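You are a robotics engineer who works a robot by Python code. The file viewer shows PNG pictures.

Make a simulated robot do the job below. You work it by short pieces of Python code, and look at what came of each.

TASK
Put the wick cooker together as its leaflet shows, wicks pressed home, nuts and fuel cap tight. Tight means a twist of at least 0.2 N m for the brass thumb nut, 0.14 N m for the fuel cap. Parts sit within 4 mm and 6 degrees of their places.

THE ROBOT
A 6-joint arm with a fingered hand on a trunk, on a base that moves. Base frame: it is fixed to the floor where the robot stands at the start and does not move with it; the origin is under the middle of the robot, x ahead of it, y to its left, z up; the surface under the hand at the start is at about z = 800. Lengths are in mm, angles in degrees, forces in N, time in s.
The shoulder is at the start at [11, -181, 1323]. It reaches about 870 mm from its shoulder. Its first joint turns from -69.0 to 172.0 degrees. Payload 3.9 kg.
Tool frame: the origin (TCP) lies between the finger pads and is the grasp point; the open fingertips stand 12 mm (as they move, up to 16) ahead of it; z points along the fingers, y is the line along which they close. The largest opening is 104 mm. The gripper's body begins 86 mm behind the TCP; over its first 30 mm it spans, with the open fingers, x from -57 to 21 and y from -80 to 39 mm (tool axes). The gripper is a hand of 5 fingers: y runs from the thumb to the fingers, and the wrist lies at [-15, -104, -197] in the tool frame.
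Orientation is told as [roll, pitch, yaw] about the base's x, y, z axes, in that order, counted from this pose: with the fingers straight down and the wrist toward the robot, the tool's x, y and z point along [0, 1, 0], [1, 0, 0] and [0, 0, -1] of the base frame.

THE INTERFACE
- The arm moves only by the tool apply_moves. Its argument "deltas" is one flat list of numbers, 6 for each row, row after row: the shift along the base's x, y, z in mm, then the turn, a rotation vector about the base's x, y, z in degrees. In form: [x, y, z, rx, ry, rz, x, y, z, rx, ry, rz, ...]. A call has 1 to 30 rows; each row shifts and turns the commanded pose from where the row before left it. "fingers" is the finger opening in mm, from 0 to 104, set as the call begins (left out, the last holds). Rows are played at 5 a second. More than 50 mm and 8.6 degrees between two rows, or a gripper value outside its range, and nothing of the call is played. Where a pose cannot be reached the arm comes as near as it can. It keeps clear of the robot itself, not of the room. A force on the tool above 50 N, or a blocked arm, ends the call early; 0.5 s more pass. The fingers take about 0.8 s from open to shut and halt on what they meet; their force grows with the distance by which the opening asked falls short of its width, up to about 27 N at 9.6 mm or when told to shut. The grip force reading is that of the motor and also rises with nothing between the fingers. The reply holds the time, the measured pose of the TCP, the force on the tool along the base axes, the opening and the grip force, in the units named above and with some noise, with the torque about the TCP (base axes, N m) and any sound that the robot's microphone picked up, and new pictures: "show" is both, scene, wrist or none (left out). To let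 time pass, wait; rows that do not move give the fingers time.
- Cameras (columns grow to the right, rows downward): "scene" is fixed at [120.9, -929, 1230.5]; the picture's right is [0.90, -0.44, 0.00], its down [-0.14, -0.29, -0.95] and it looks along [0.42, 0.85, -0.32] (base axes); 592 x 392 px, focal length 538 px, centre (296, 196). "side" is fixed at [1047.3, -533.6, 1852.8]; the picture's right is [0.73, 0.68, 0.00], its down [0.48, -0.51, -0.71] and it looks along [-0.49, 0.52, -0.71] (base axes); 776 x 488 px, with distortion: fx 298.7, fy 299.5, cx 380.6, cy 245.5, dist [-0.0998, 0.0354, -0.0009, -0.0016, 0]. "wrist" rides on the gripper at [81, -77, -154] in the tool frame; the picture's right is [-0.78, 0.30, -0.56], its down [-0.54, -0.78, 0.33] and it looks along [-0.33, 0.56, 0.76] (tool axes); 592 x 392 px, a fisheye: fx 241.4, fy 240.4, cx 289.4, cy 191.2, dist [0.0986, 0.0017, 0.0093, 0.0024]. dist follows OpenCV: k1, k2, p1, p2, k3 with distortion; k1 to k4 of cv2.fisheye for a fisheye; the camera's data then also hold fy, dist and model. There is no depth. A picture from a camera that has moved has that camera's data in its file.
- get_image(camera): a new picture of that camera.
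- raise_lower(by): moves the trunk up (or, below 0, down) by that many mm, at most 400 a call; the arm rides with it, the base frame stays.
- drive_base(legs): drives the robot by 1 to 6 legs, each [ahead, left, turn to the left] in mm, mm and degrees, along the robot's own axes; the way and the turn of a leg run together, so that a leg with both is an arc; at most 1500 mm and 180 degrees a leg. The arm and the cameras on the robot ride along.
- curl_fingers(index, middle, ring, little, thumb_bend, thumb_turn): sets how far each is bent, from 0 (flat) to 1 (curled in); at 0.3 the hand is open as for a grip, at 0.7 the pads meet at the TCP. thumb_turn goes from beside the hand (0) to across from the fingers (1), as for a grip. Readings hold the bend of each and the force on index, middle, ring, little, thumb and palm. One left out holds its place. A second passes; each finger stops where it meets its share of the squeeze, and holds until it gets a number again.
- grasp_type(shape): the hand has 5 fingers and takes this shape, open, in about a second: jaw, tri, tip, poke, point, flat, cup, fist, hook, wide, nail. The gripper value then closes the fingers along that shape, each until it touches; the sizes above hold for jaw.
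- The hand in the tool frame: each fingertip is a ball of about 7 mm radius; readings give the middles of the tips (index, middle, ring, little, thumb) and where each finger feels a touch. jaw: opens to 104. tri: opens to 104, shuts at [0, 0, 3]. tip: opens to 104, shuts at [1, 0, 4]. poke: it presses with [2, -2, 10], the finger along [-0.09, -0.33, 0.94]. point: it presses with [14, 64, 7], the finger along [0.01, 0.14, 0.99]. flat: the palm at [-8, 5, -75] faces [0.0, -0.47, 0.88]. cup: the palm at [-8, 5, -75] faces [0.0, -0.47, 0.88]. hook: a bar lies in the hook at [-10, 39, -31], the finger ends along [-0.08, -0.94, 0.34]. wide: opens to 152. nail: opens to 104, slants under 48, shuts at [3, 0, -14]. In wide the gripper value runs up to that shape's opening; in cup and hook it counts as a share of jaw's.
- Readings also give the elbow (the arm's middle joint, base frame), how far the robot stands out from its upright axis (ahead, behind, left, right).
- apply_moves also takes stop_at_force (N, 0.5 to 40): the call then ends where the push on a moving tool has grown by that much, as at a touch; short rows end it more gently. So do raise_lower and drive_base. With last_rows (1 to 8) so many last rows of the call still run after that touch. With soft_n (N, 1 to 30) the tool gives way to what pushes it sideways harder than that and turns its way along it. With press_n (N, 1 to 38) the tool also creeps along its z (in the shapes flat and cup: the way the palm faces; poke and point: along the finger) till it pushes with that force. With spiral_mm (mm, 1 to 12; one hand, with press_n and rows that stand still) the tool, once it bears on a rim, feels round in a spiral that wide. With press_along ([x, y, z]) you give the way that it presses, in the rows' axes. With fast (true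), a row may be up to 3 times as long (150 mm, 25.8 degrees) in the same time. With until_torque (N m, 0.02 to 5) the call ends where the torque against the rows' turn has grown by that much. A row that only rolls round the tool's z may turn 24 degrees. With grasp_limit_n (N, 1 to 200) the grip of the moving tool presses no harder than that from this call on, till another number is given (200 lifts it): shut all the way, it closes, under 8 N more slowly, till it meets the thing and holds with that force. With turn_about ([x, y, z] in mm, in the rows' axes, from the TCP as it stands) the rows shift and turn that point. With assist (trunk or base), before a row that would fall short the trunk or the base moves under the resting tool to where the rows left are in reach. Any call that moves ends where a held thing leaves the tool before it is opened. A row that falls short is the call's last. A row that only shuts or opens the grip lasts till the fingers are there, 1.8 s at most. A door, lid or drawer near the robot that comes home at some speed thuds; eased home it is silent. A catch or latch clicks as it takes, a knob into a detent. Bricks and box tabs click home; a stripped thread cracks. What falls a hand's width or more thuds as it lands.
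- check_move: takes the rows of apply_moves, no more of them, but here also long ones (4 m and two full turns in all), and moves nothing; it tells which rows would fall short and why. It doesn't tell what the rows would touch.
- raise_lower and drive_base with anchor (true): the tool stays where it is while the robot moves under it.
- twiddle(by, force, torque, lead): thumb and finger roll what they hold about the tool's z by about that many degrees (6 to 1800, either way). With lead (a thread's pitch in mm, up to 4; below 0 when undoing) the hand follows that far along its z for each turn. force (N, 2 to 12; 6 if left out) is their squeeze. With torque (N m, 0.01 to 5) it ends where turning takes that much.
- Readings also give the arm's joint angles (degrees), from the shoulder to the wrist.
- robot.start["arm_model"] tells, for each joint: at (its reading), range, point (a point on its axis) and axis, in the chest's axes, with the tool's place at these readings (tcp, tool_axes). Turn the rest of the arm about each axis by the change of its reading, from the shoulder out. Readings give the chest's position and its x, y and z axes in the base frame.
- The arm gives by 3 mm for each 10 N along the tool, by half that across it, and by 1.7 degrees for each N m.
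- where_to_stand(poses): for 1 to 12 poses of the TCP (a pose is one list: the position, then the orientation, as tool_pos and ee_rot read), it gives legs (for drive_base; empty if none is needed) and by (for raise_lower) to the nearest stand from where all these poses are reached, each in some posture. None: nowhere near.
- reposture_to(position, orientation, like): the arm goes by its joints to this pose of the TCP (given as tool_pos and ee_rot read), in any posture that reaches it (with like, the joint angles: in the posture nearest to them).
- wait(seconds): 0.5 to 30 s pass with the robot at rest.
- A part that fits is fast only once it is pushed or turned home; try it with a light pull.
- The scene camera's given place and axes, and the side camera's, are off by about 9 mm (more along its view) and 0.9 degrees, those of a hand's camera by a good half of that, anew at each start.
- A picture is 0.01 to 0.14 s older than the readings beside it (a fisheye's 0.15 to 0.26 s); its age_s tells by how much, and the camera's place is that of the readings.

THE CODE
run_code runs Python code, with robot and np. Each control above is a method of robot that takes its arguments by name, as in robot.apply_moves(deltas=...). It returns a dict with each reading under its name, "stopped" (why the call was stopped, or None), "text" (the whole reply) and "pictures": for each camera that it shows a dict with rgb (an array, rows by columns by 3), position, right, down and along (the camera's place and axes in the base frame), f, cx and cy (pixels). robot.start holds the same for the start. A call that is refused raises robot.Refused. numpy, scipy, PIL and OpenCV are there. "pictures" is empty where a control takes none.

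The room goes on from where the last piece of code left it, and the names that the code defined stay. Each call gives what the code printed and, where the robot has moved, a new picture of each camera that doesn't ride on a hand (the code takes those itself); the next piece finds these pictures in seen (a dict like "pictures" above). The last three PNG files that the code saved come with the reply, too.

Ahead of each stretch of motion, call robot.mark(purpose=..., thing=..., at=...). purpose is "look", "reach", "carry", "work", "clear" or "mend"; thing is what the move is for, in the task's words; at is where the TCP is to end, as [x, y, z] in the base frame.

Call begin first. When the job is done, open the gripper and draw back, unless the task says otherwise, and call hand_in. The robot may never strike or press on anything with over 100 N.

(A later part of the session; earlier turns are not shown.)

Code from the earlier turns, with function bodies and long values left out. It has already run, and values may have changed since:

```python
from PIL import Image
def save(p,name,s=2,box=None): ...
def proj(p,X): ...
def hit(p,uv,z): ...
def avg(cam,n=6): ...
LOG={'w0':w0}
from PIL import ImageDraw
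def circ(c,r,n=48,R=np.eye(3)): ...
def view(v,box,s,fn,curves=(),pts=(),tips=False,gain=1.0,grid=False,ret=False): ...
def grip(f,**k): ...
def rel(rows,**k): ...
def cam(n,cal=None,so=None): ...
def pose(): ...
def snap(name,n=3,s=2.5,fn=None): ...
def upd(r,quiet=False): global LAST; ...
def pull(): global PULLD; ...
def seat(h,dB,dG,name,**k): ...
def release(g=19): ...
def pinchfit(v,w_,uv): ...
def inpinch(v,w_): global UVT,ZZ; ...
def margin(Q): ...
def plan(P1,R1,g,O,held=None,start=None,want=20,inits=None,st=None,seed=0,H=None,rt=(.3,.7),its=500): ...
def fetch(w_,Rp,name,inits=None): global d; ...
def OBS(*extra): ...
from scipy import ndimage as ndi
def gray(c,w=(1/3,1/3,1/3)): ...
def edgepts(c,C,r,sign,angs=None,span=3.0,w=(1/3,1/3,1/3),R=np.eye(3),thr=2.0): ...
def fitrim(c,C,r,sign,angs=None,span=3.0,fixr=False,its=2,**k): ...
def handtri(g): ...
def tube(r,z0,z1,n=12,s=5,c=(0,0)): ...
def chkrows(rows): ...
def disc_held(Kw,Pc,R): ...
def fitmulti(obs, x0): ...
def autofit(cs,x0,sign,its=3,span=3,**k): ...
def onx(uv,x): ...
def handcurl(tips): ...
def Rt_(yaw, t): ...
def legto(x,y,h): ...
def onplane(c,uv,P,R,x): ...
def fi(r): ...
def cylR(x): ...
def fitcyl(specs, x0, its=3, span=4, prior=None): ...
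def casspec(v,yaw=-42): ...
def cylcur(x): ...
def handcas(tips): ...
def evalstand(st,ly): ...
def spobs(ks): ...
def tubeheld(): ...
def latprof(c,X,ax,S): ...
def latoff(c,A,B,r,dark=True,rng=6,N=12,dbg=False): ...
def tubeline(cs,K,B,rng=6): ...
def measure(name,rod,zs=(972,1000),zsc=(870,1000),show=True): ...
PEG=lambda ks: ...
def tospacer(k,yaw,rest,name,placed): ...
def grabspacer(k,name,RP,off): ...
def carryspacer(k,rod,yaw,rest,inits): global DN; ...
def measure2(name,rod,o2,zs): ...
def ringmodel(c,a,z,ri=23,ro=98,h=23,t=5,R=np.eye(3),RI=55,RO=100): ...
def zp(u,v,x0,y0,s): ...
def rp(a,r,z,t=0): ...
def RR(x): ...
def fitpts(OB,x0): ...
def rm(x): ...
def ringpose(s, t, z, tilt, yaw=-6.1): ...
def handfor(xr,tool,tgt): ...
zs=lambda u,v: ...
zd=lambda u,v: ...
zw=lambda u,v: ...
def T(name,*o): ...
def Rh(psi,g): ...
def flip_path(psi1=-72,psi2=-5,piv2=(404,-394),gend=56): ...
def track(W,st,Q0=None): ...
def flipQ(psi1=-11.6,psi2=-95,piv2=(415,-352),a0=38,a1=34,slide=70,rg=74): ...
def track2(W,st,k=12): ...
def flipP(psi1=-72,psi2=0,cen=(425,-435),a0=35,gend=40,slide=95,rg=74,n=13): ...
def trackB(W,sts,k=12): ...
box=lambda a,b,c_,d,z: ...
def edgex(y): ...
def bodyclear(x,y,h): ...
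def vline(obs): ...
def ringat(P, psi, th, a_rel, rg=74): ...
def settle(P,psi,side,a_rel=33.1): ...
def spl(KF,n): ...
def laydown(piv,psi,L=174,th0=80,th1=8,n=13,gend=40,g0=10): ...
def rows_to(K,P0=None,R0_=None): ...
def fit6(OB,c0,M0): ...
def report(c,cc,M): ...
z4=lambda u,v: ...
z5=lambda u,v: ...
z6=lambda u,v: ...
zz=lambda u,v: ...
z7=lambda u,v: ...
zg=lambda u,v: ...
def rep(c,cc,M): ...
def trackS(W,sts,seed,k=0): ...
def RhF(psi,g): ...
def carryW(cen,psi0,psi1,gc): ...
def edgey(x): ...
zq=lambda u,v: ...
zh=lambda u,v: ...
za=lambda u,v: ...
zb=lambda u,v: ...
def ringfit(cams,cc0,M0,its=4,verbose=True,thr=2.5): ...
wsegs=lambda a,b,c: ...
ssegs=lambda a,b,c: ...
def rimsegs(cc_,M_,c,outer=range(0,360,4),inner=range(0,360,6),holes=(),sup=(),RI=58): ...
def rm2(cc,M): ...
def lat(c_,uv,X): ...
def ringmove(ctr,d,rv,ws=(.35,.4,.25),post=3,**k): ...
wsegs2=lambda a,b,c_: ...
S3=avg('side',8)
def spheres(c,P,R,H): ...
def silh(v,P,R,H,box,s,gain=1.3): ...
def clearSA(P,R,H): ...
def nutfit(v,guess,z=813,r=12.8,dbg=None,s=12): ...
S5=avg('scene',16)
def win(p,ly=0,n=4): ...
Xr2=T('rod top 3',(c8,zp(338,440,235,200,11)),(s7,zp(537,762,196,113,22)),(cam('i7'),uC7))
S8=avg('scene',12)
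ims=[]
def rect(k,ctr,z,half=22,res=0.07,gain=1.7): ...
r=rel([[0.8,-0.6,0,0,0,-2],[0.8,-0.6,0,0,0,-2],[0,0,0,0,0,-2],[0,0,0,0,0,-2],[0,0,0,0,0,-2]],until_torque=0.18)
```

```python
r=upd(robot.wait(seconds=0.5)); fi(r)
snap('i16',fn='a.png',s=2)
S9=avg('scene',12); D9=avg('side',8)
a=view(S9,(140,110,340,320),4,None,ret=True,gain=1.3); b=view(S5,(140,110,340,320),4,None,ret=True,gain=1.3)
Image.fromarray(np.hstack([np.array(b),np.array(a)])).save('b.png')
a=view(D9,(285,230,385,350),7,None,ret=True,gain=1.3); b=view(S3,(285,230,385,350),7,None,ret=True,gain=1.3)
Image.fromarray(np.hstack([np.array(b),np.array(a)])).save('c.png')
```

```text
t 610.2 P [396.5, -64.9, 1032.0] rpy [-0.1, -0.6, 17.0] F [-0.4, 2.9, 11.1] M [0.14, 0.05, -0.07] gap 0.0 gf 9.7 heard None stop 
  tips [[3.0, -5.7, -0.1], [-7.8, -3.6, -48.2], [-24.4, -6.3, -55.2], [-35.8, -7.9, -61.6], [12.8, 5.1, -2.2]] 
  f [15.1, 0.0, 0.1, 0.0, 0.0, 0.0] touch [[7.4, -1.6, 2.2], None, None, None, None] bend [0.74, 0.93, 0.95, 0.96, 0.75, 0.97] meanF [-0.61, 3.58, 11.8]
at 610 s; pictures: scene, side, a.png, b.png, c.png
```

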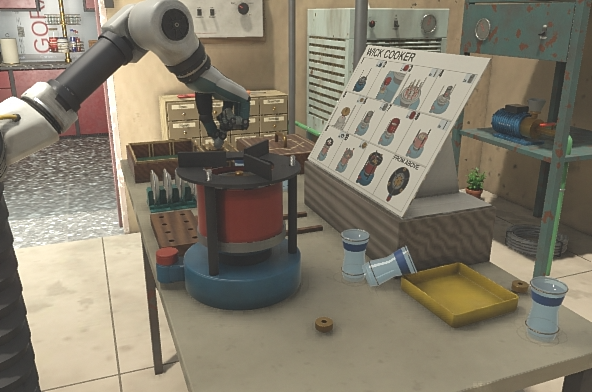

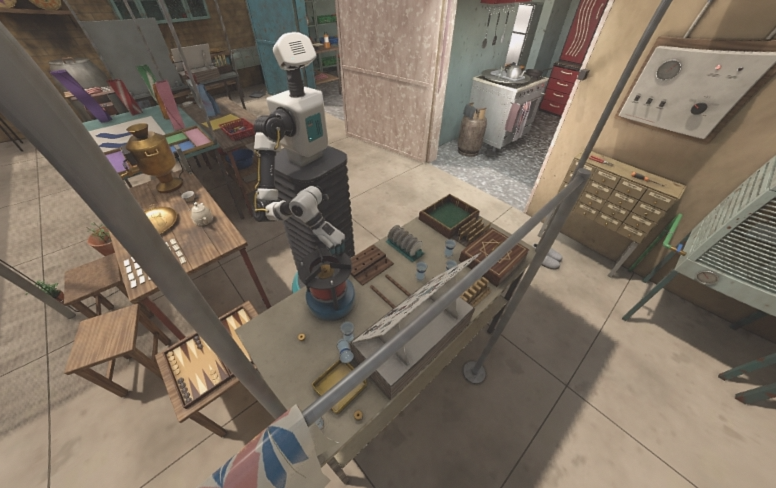

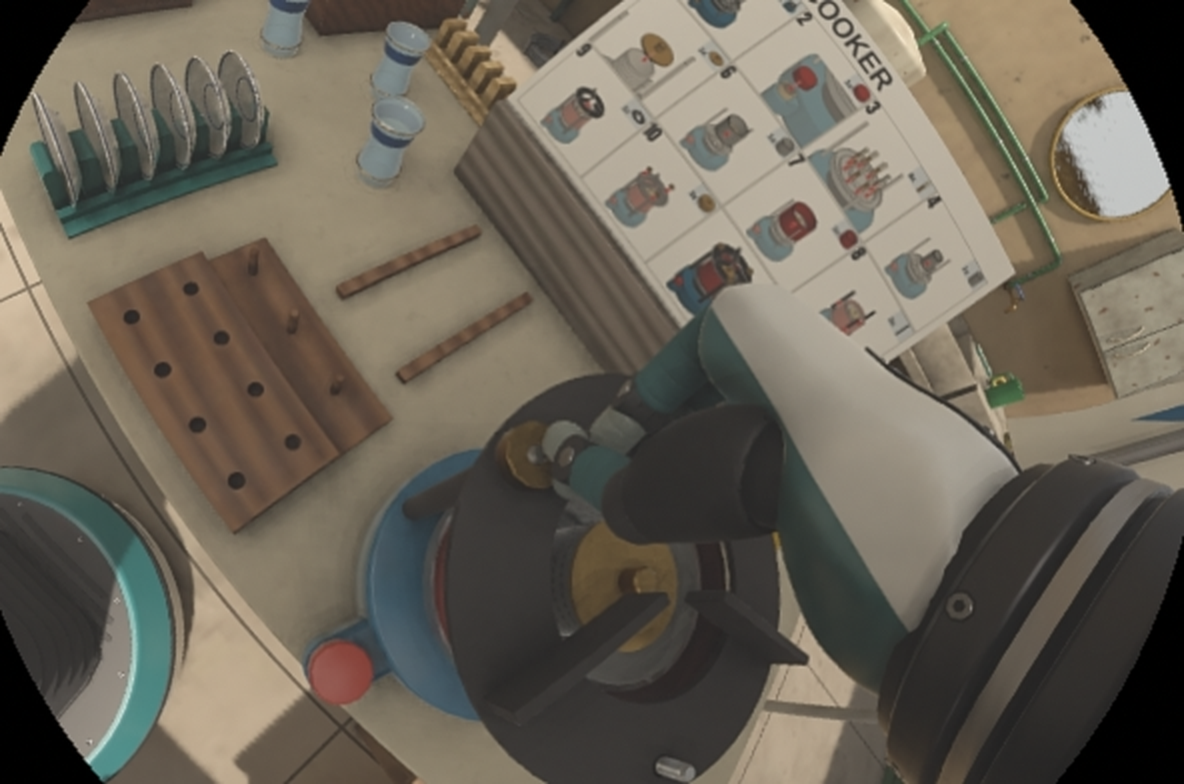

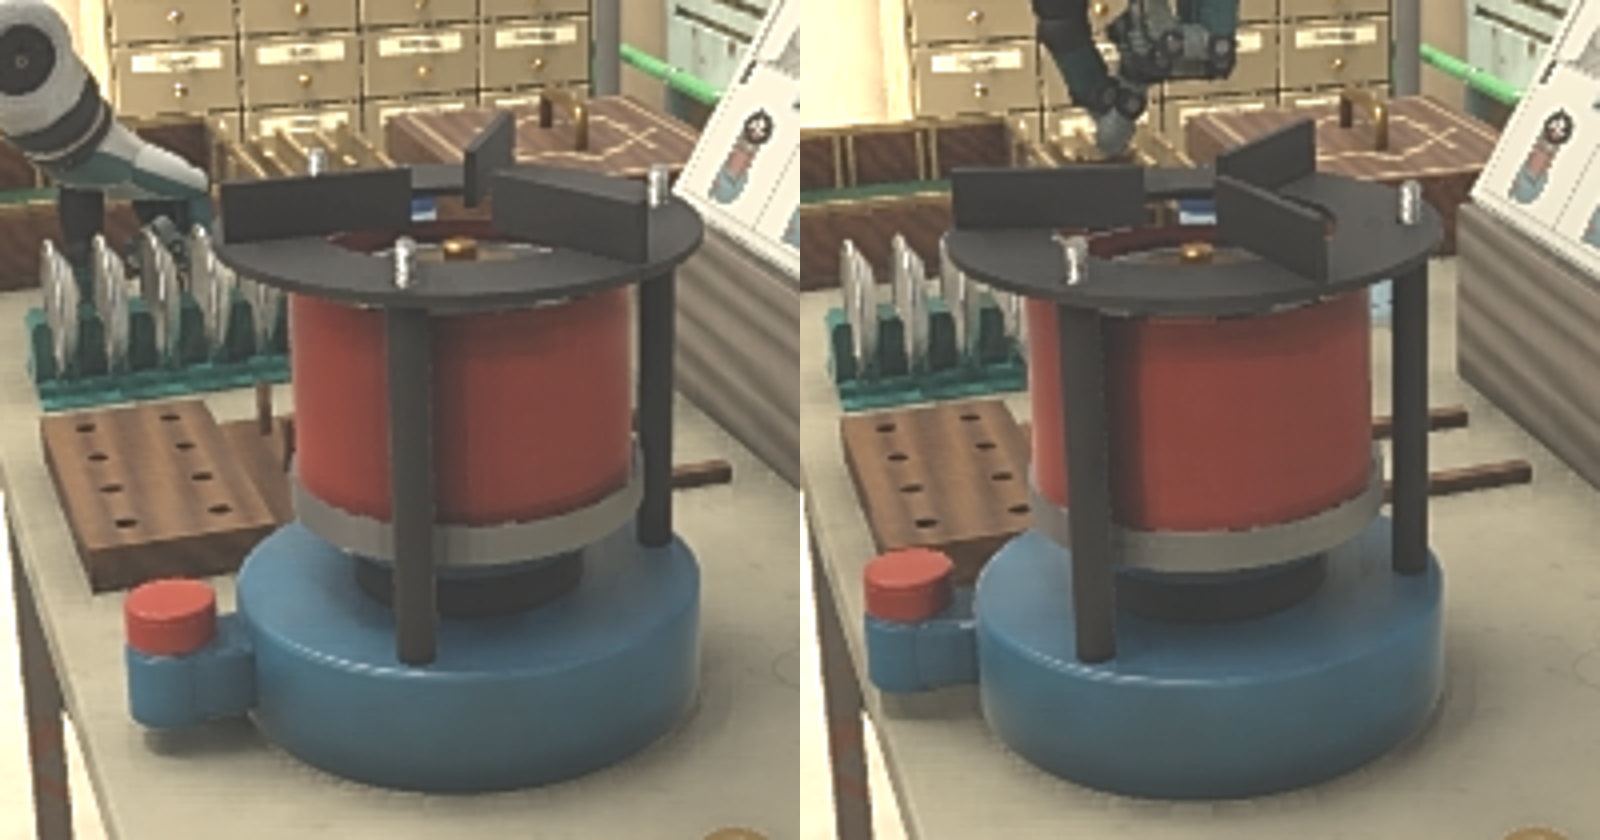

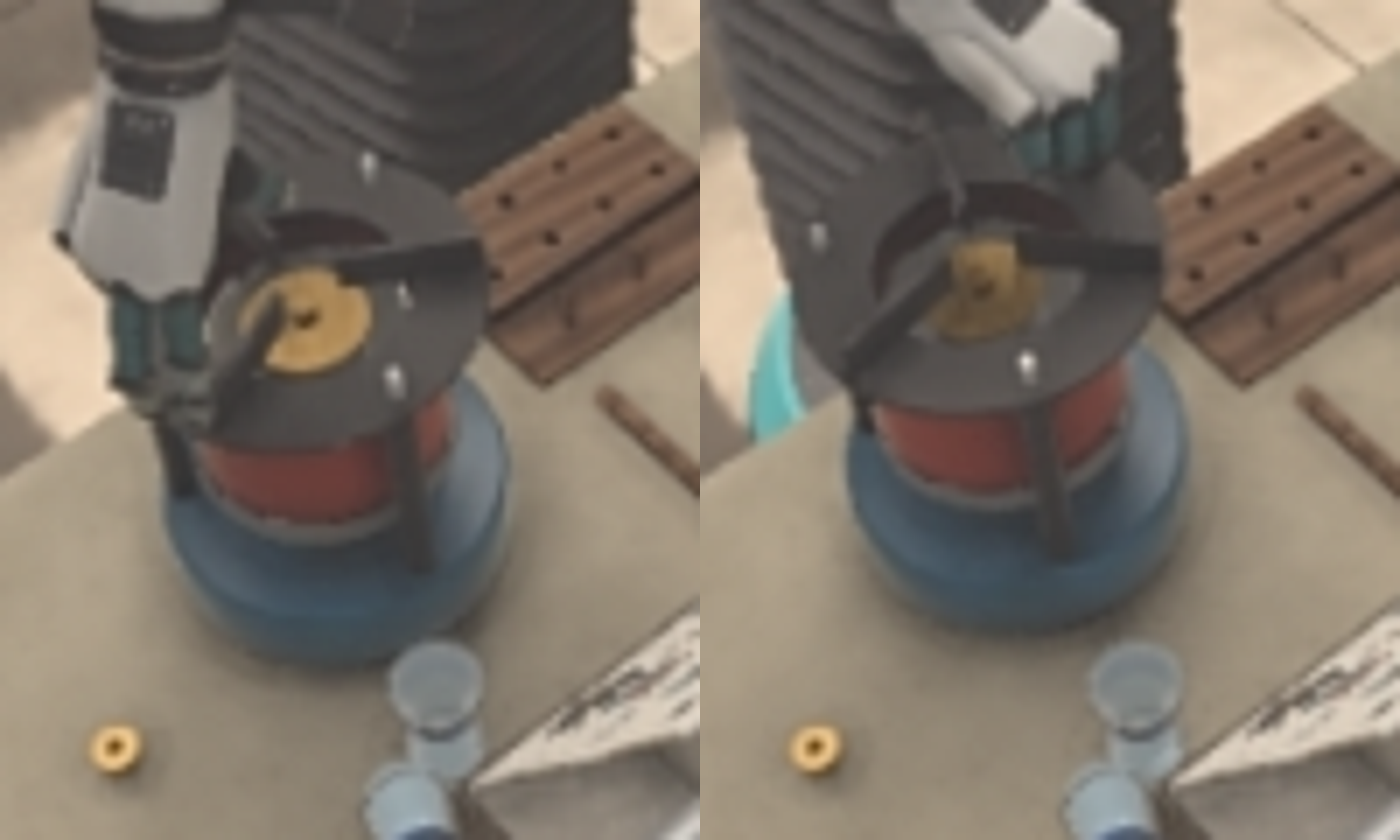

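```python
robot.mark(purpose='mend',thing='brass thumb nut',at=[396,-65,1052])
r=rel([[0,0,6],[0,0,8],[0,0,6]]); fi(r)
r=grip(42,grasp_limit_n=12); fi(r)
snap('i17',fn='a.png',s=2)
S9=avg('scene',12); D9=avg('side',8)
view(S9,(140,110,340,320),5,'b.png',gain=1.3)
```

```text
t 611.3 P [395.6, -67.6, 1045.8] rpy [-0.2, 0.0, 17.0] F [0.8, -0.3, 1.0] M [-0.01, -0.01, -0.01] gap 0.0 gf 26.7 heard None stop 
  tips [[2.3, -6.0, 1.9], [-8.7, -2.5, -54.3], [-24.9, -5.8, -62.0], [-36.3, -7.6, -67.3], [13.8, 6.2, -1.1]] 
  f [0.0, 0.1, 0.1, 0.0, 0.1, 0.0] touch None bend [0.73, 0.98, 1.0, 1.0, 0.72, 0.96] meanF None
t 612.9 P [395.6, -67.6, 1045.6] rpy [-0.2, 0.0, 17.0] F [0.0, -0.6, -0.4] M [-0.02, 0.0, 0.03] gap 40.7 gf 0.2 heard None stop 
  tips [[0.1, 27.6, 4.5], [-8.0, -2.9, -47.7], [-24.8, -6.8, -55.2], [-36.0, -7.8, -62.4], [0.0, -28.8, 3.0]] 
  f [0.0, 0.0, 0.1, 0.0, 0.0, 0.1] touch None bend [0.53, 0.93, 0.95, 0.96, 0.54, 1.0] meanF [0.1, 0.09, -0.07]
at 613 s; pictures: scene, side, a.png, b.png
```

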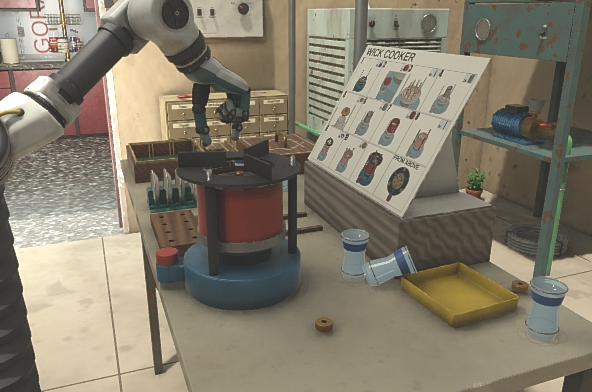

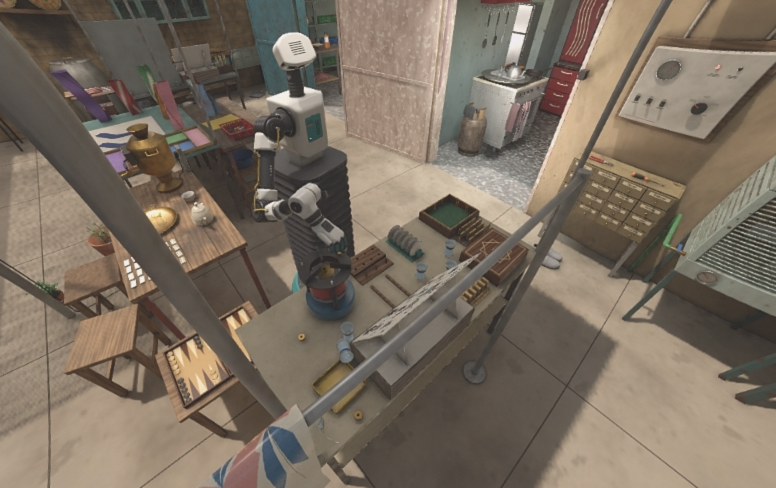

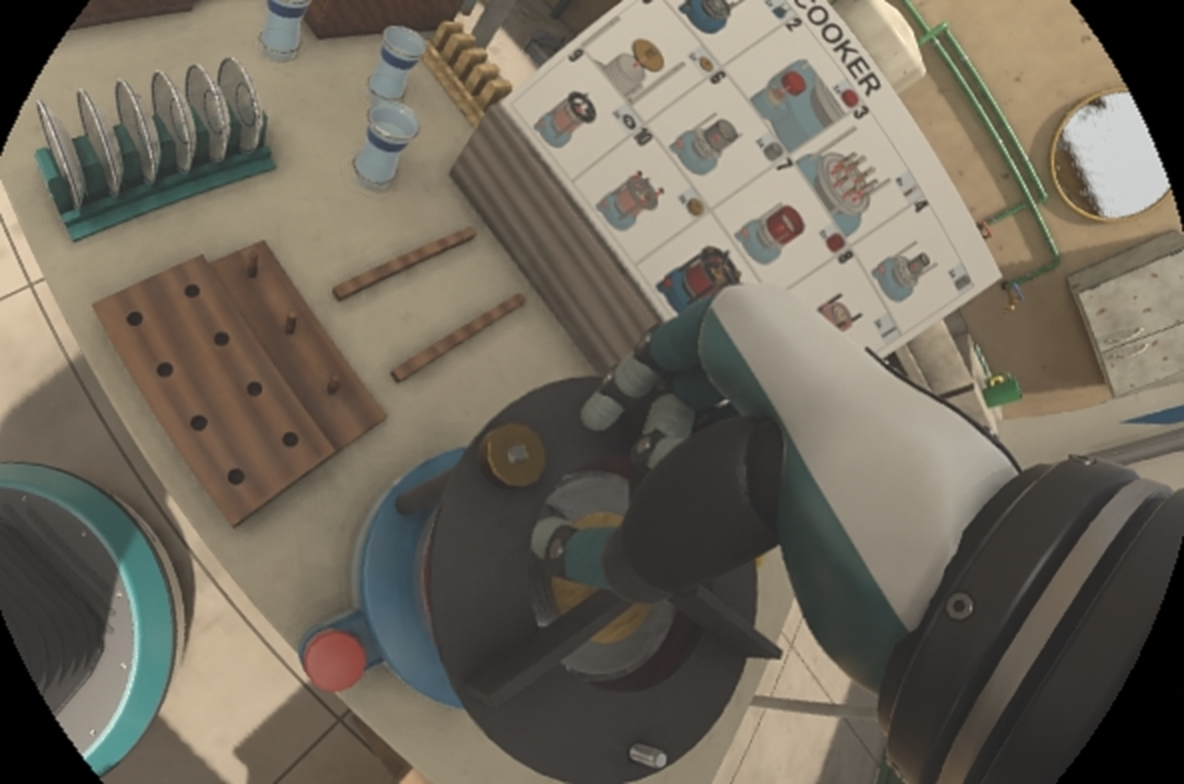

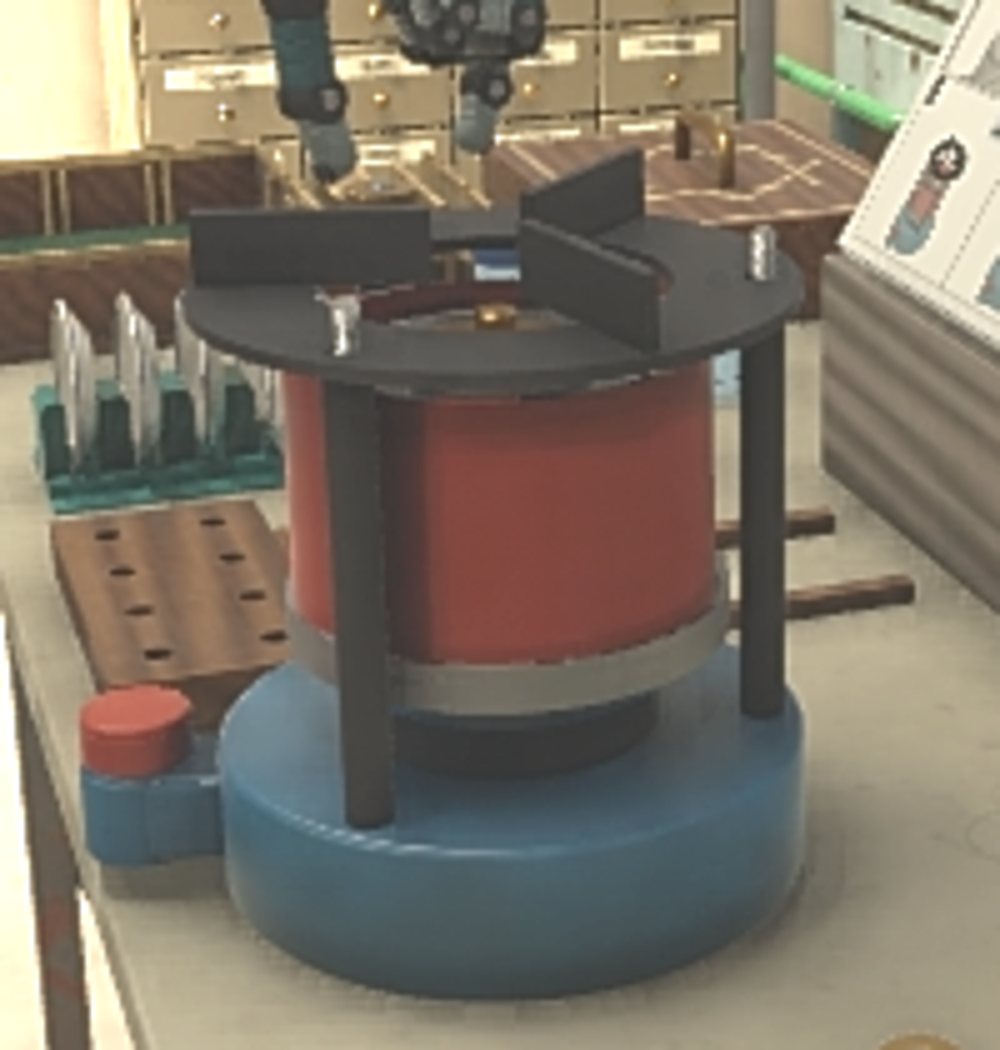

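```python
c17=cam('i17'); s9=cam(S9)
XA=T('A',(c17,zp(657,760,0,0,2)),(s9,zp(345,297,140,110,5)))
XC=T('C',(c17,zp(519,455,0,0,2)),(s9,zp(378,168,140,110,5)))
print(hit(c17,zp(657,760,0,0,2),1026.6),hit(c17,zp(519,455,0,0,2),1026.6),hit(s9,zp(762,230,140,110,5),1026.6))
ims=[]
for k in ('i11','i12','i13','i14','i15','i17'):
    c=cam(k); g=np.arange(-150,150,0.6); XX,YY=np.meshgrid(g,g); Xw=np.c_[400-YY.ravel(),-120-XX.ravel(),np.full(XX.size,1010.)]
    uv=proj(c,Xw); im=np.stack([ndi.map_coordinates(c['rgb'][...,j].astype(float),[uv[:,1],uv[:,0]],order=1) for j in range(3)],-1).reshape(*XX.shape,3)
    im=Image.fromarray(np.clip(im*1.6,0,255).astype(np.uint8)); d=ImageDraw.Draw(im)
    cc_=circ([426.5,-141,0],100); d.line([((-120-y+150)/0.6,(400-x+150)/0.6) for x,y,_ in cc_],fill=(0,255,0)); ims.append(np.array(im))
Image.fromarray(np.vstack([np.hstack(ims[:3]),np.hstack(ims[3:])])).save('a.png')
```

```text
A [ 333.4 -186.3 1026.3] [[0.6, -0.6], [-0.5, 0.2]]
C [ 389.4  -49.9 1030.9] [[1.5, -1.0], [-0.7, 0.4]]
[ 332.6 -185.6 1026.6] [ 390.1  -50.4 1026.6] [ 480.1 -169.6 1026.6]
at 613 s; pictures: a.png
```

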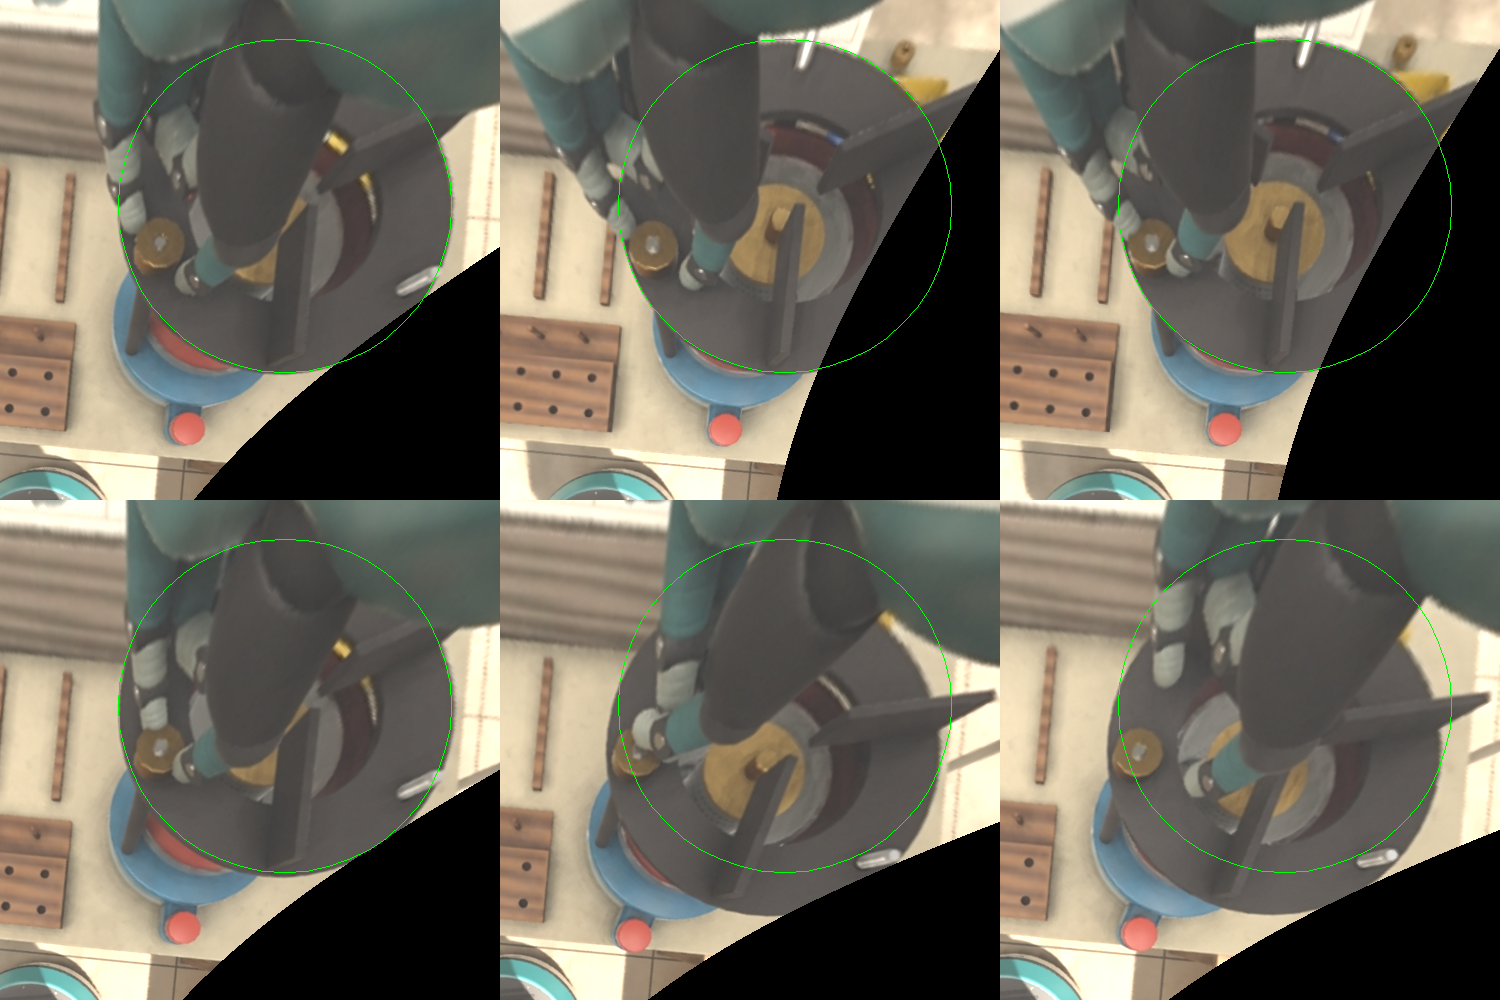

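```python
view('i17',(235,205,285,255),18,'a.png',gain=1.6,curves=[circ([390.1,-50.4,1026.6],3),circ([390.1,-50.4,1024.5],13)])
view(S9,(196,130,240,165),22,'b.png',gain=1.3,curves=[circ([390.1,-50.4,1026.6],4),circ([390.1,-50.4,1024.5],13)])
Image.fromarray(rect('i17',(390.1,-50.4),1024.5,res=0.05)).save('c.png')
print(cam('i17')['tool'][0],pose()[0])
```

```text
[ 396.   -68.1 1045.4] [ 395.6  -67.6 1045.6]
at 613 s; pictures: a.png, b.png, c.png
```

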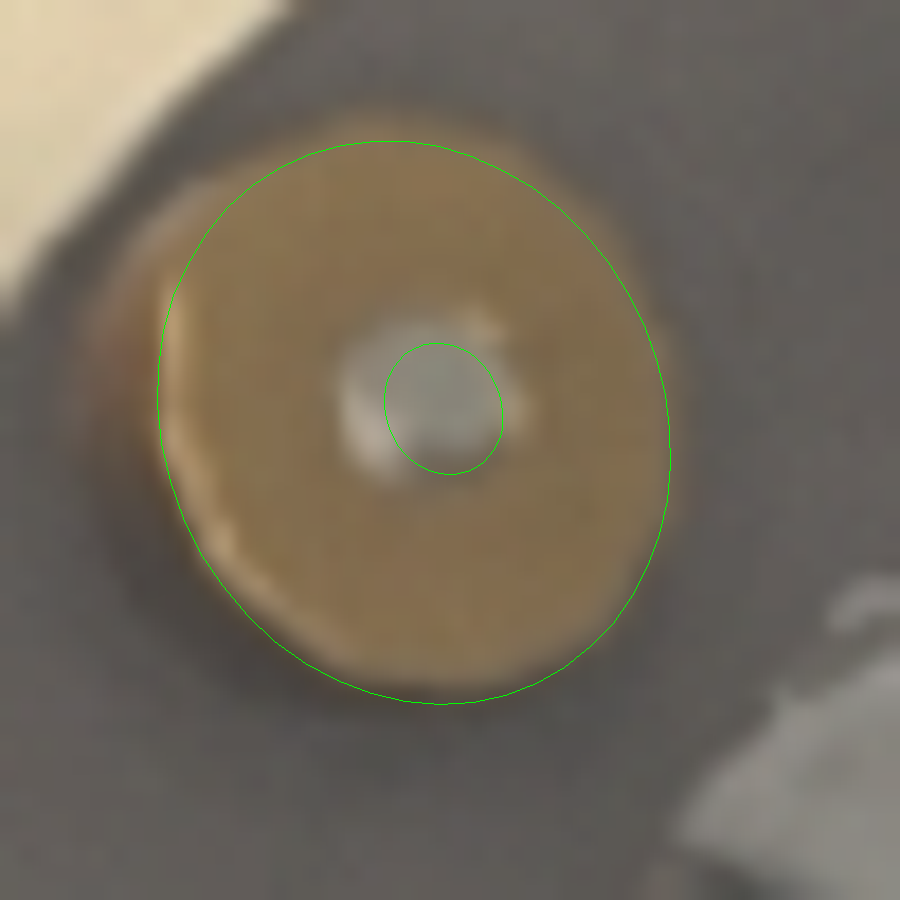

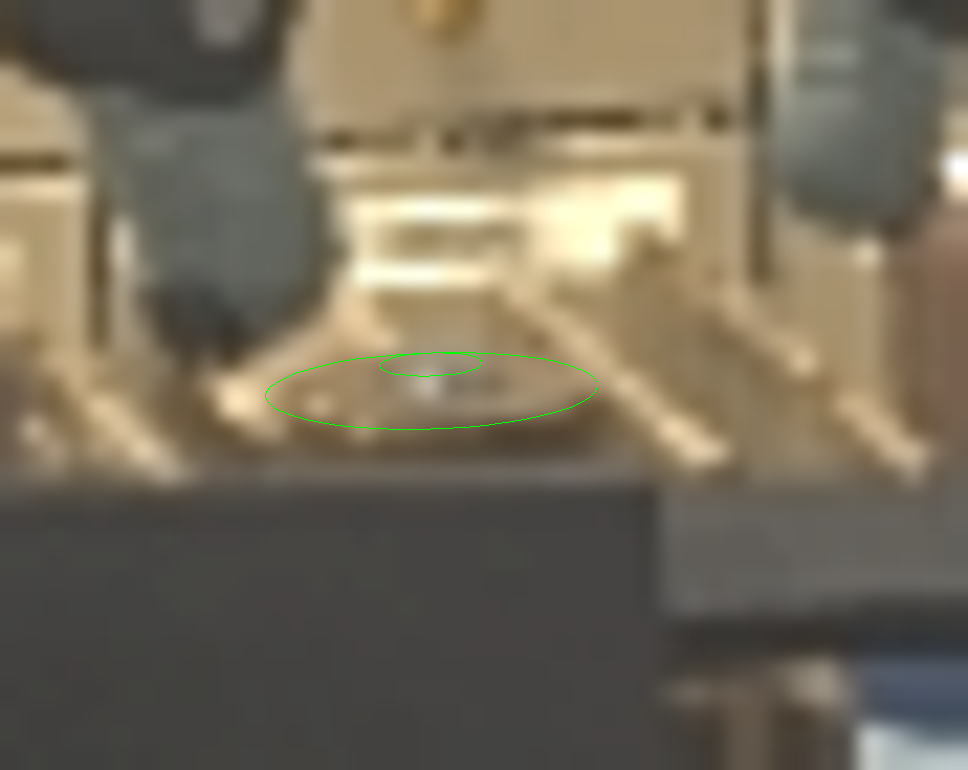

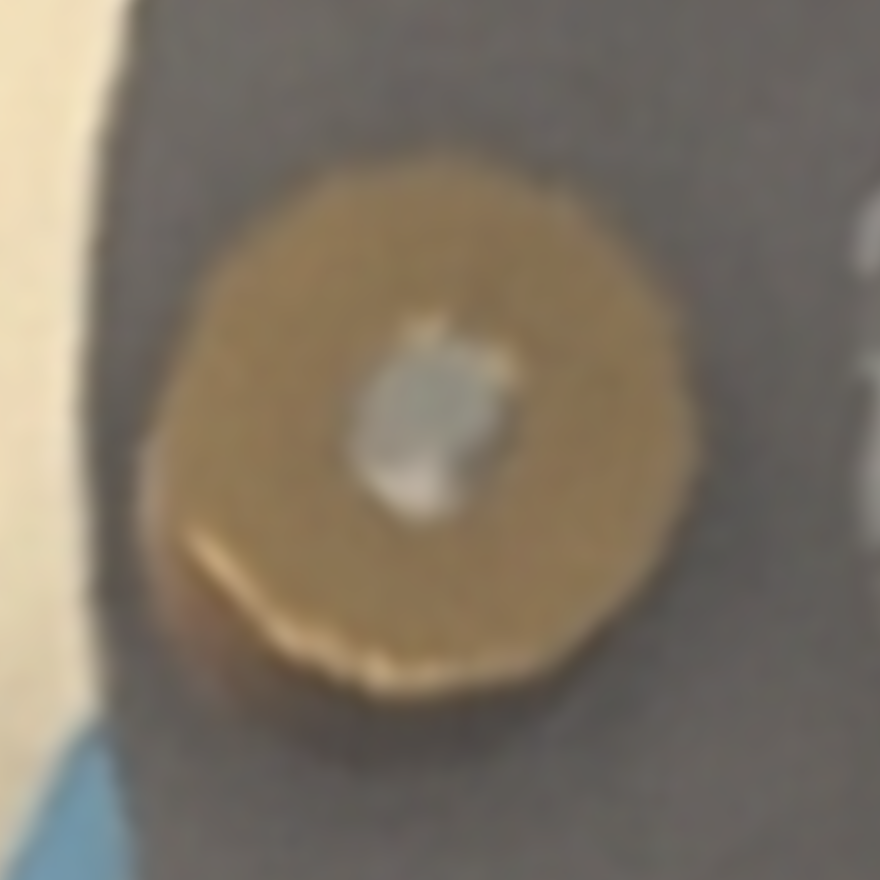

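```python
robot.mark(purpose='mend',thing='brass thumb nut',at=[391.6,-49.4,1023.5])
P=0.5*(pose()[0]+cam('i17')['tool'][0]); d=np.array([391.6,-49.4,1023.5])-P
r=rel([d*[.5,.5,.1],d*[.5,.5,.3],d*[0,0,.4],d*[0,0,.2],[0,0,0]],fingers=36,grasp_limit_n=200,stop_at_force=4); fi(r)
snap('i18'); P,R=cam('i18')['tool']; print(P)
view('i18',(235,190,335,280),10,'a.png',gain=1.5,curves=[circ([391,-49.6,1024.5],13)],tips=True)
```

```text
t 614.9 P [391.5, -48.5, 1022.6] rpy [-0.2, -0.1, 17.0] F [-0.1, 0.2, 0.0] M [0.0, 0.01, 0.06] gap 38.6 gf 0.1 heard None stop 
  tips [[0.5, 24.7, 4.5], [-9.8, -2.5, -47.3], [-25.1, -7.3, -55.5], [-35.7, -8.2, -60.5], [-0.6, -25.8, 2.9]] 
  f [0.0, 0.0, 0.1, 0.0, 0.0, 0.1] touch None bend [0.56, 0.93, 0.95, 0.96, 0.56, 1.0] meanF None
[ 392.   -48.1 1022.9]
at 615 s; pictures: scene, side, a.png
```

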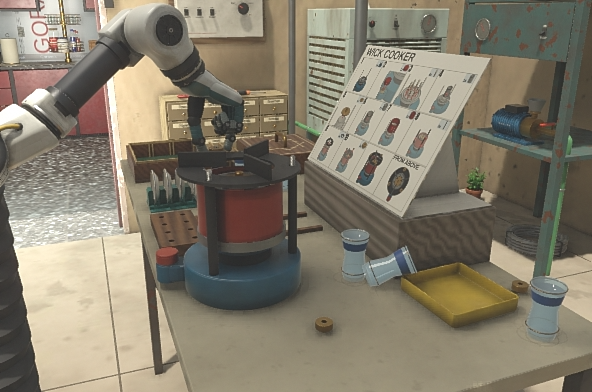

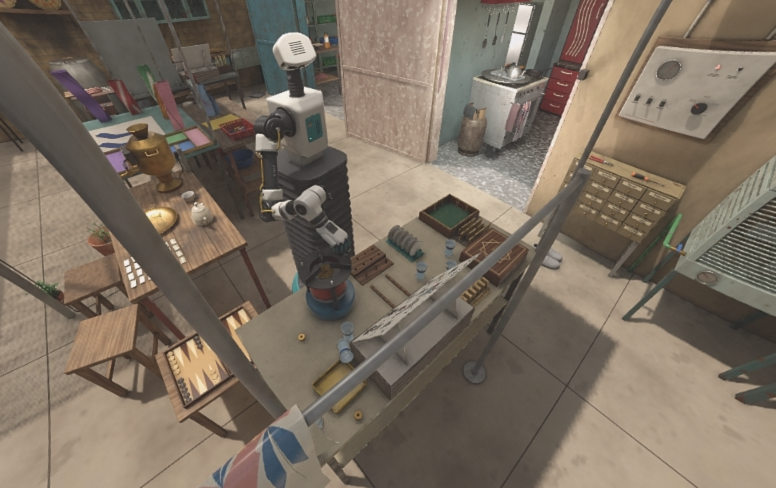

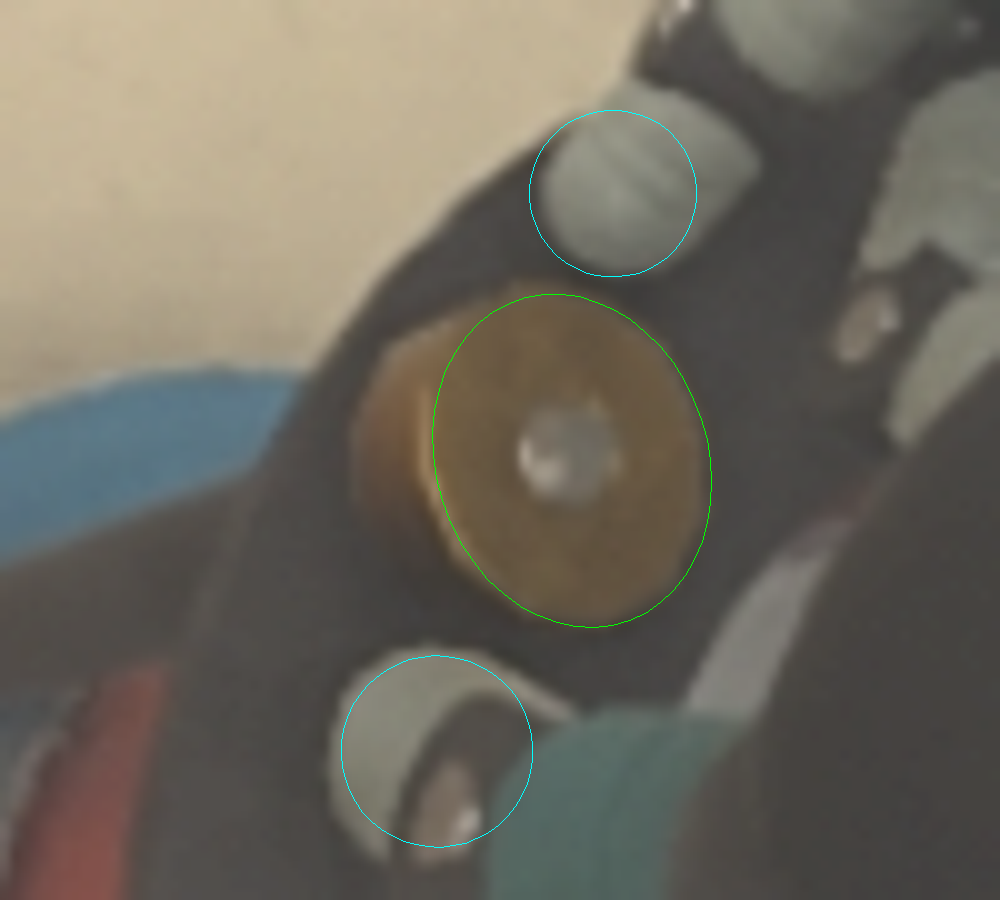

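```python
r=upd(robot.twiddle(by=360,force=8,torque=0.28,lead=0.3)); print(r['text'][-130:]); fi(r)
snap('i19'); P,R=cam('i19')['tool']; print(P)
Image.fromarray(np.hstack([rect(k,(391,-49.6),1024.5,res=0.06) for k in('i18','i19')])).save('a.png')
```

```text
t 690.1 P [385.1, -58.3, 1018.9] rpy [-1.0, -0.5, -41.0] F [-0.1, 0.8, 0.1] M [0.0, -0.01, 0.0] gap 77.5 gf 0.1 heard None stop 
.0, 1347.9]
chest axes: [[0.996, 0.089, -0.0009], [-0.089, 0.996, 0.0021], [0.0011, -0.002, 1.0]]
fingers rolled: 290.0
strokes: 7
  tips [[0.0, 45.0, 4.2], [-7.9, -4.3, -47.8], [-25.1, -7.3, -55.5], [-35.1, -9.6, -62.5], [-0.4, -45.4, 3.4]] 
  f [0.0, 0.1, 0.0, 0.1, 0.0, 0.0] touch None bend [0.4, 0.93, 0.95, 0.96, 0.4, 0.99] meanF [-1.5, -0.2, 1.39]
[ 384.9  -57.8 1018.6]
at 690 s; pictures: scene, side, a.png
```

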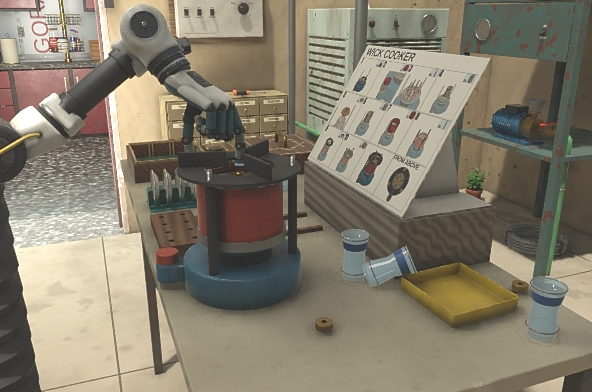

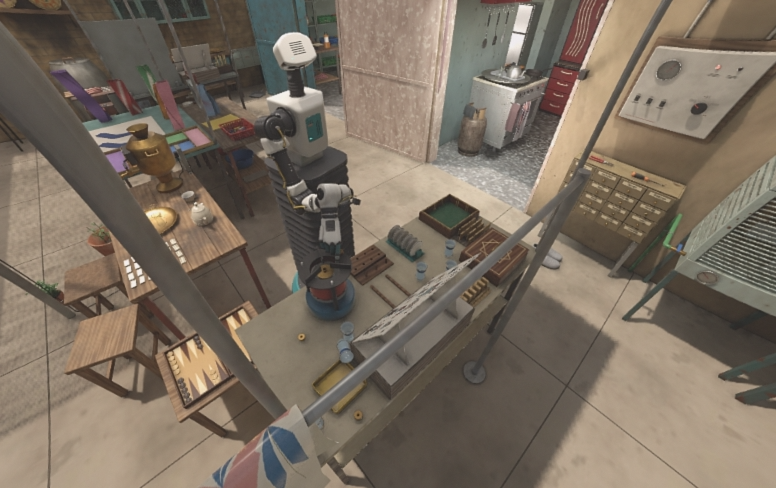

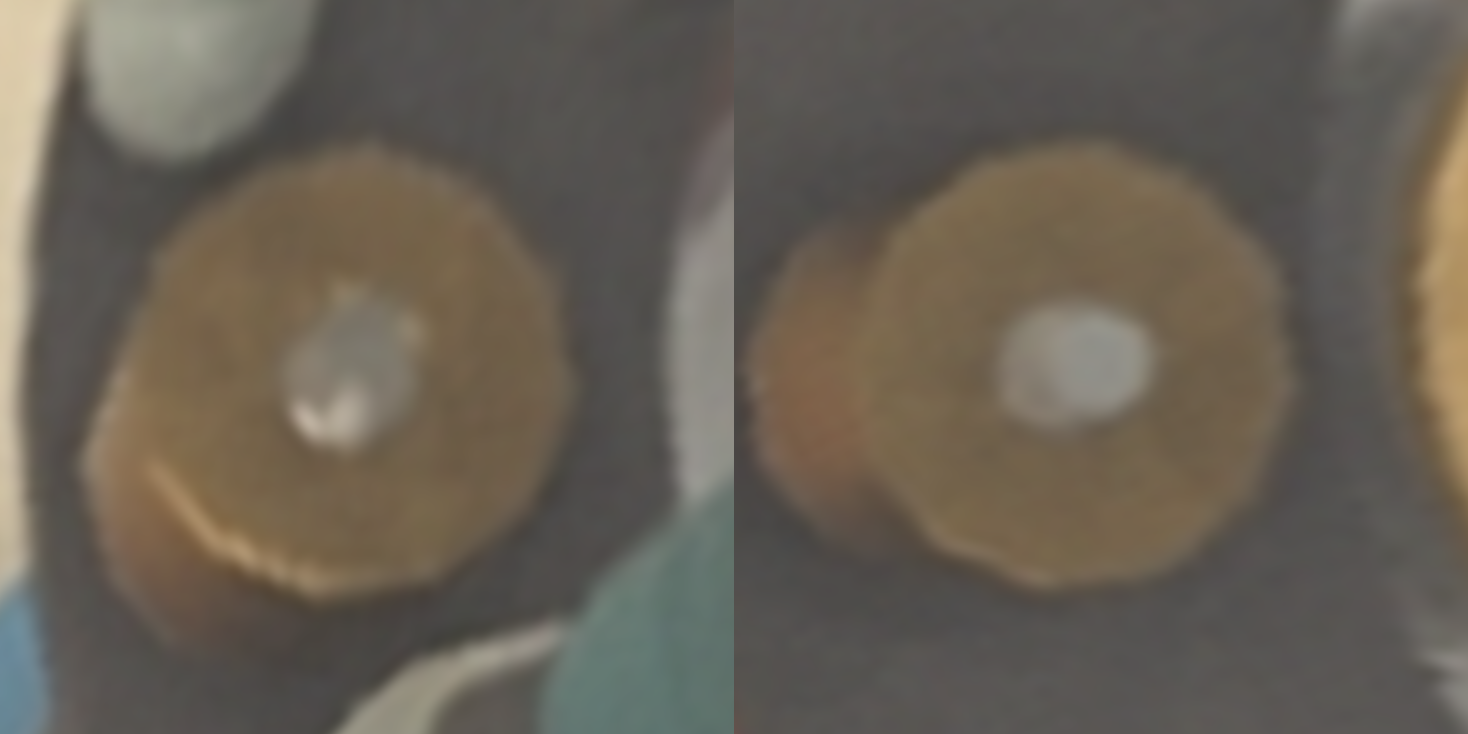

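```python
print(r['text']); print(r.keys())
save(LOG['i19'],'a.png',2)
S10=avg('scene',12)
a=view(S10,(140,110,340,320),4,None,ret=True,gain=1.3); b=view(S9,(140,110,340,320),4,None,ret=True,gain=1.3)
Image.fromarray(np.hstack([np.array(b),np.array(a)])).save('b.png')
```

```text
clock: 690.1
tool_pos: [385.1, -58.3, 1018.9]
ee_rot: [-1.0, -0.5, -41.0]
wrist_force: [-0.1, 0.8, 0.1]
mean force: [-1.5, -0.2, 1.39]
moment: [0.0, -0.01, 0.0]
finger_gap: 77.5
gripper_force: 0.1
shape: tip
bend: [0.4, 0.93, 0.95, 0.96, 0.4, 0.99]
finger forces: [0.0, 0.1, 0.0, 0.1, 0.0, 0.0]
fingertips: [[0.0, 45.0, 4.2], [-7.9, -4.3, -47.8], [-25.1, -7.3, -55.5], [-35.1, -9.6, -62.5], [-0.4, -45.4, 3.4]]
joint angles: [16.3, 0.1, 0.0, 109.8, -27.0, -97.5, 35.2]
elbow: [45.6, 37.6, 1041.2]
trunk travel left (down, up): [-452.0, 5.0]
robot x, y, heading: [-101.8, 204.0, 4.9]
stands out: [510.0, 303.0, 293.0, 366.0]
chest position: [-130.0, 202.0, 1347.9]
chest axes: [[0.996, 0.089, -0.0009], [-0.089, 0.996, 0.0021], [0.0011, -0.002, 1.0]]
fingers rolled: 290.0
strokes: 7
dict_keys(['stopped', 'text', 'clock', 'tool_pos', 'ee_rot', 'wrist_force', 'mean force', 'moment', 'finger_gap', 'gripper_force', 'shape', 'bend', 'finger forces', 'fingertips', 'joint angles', 'elbow', 'trunk travel left (down, up)', 'robot x, y, heading', 'stands out', 'chest position', 'chest axes', 'fingers rolled', 'strokes', 'pictures'])
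at 690 s; pictures: a.png, b.png
```

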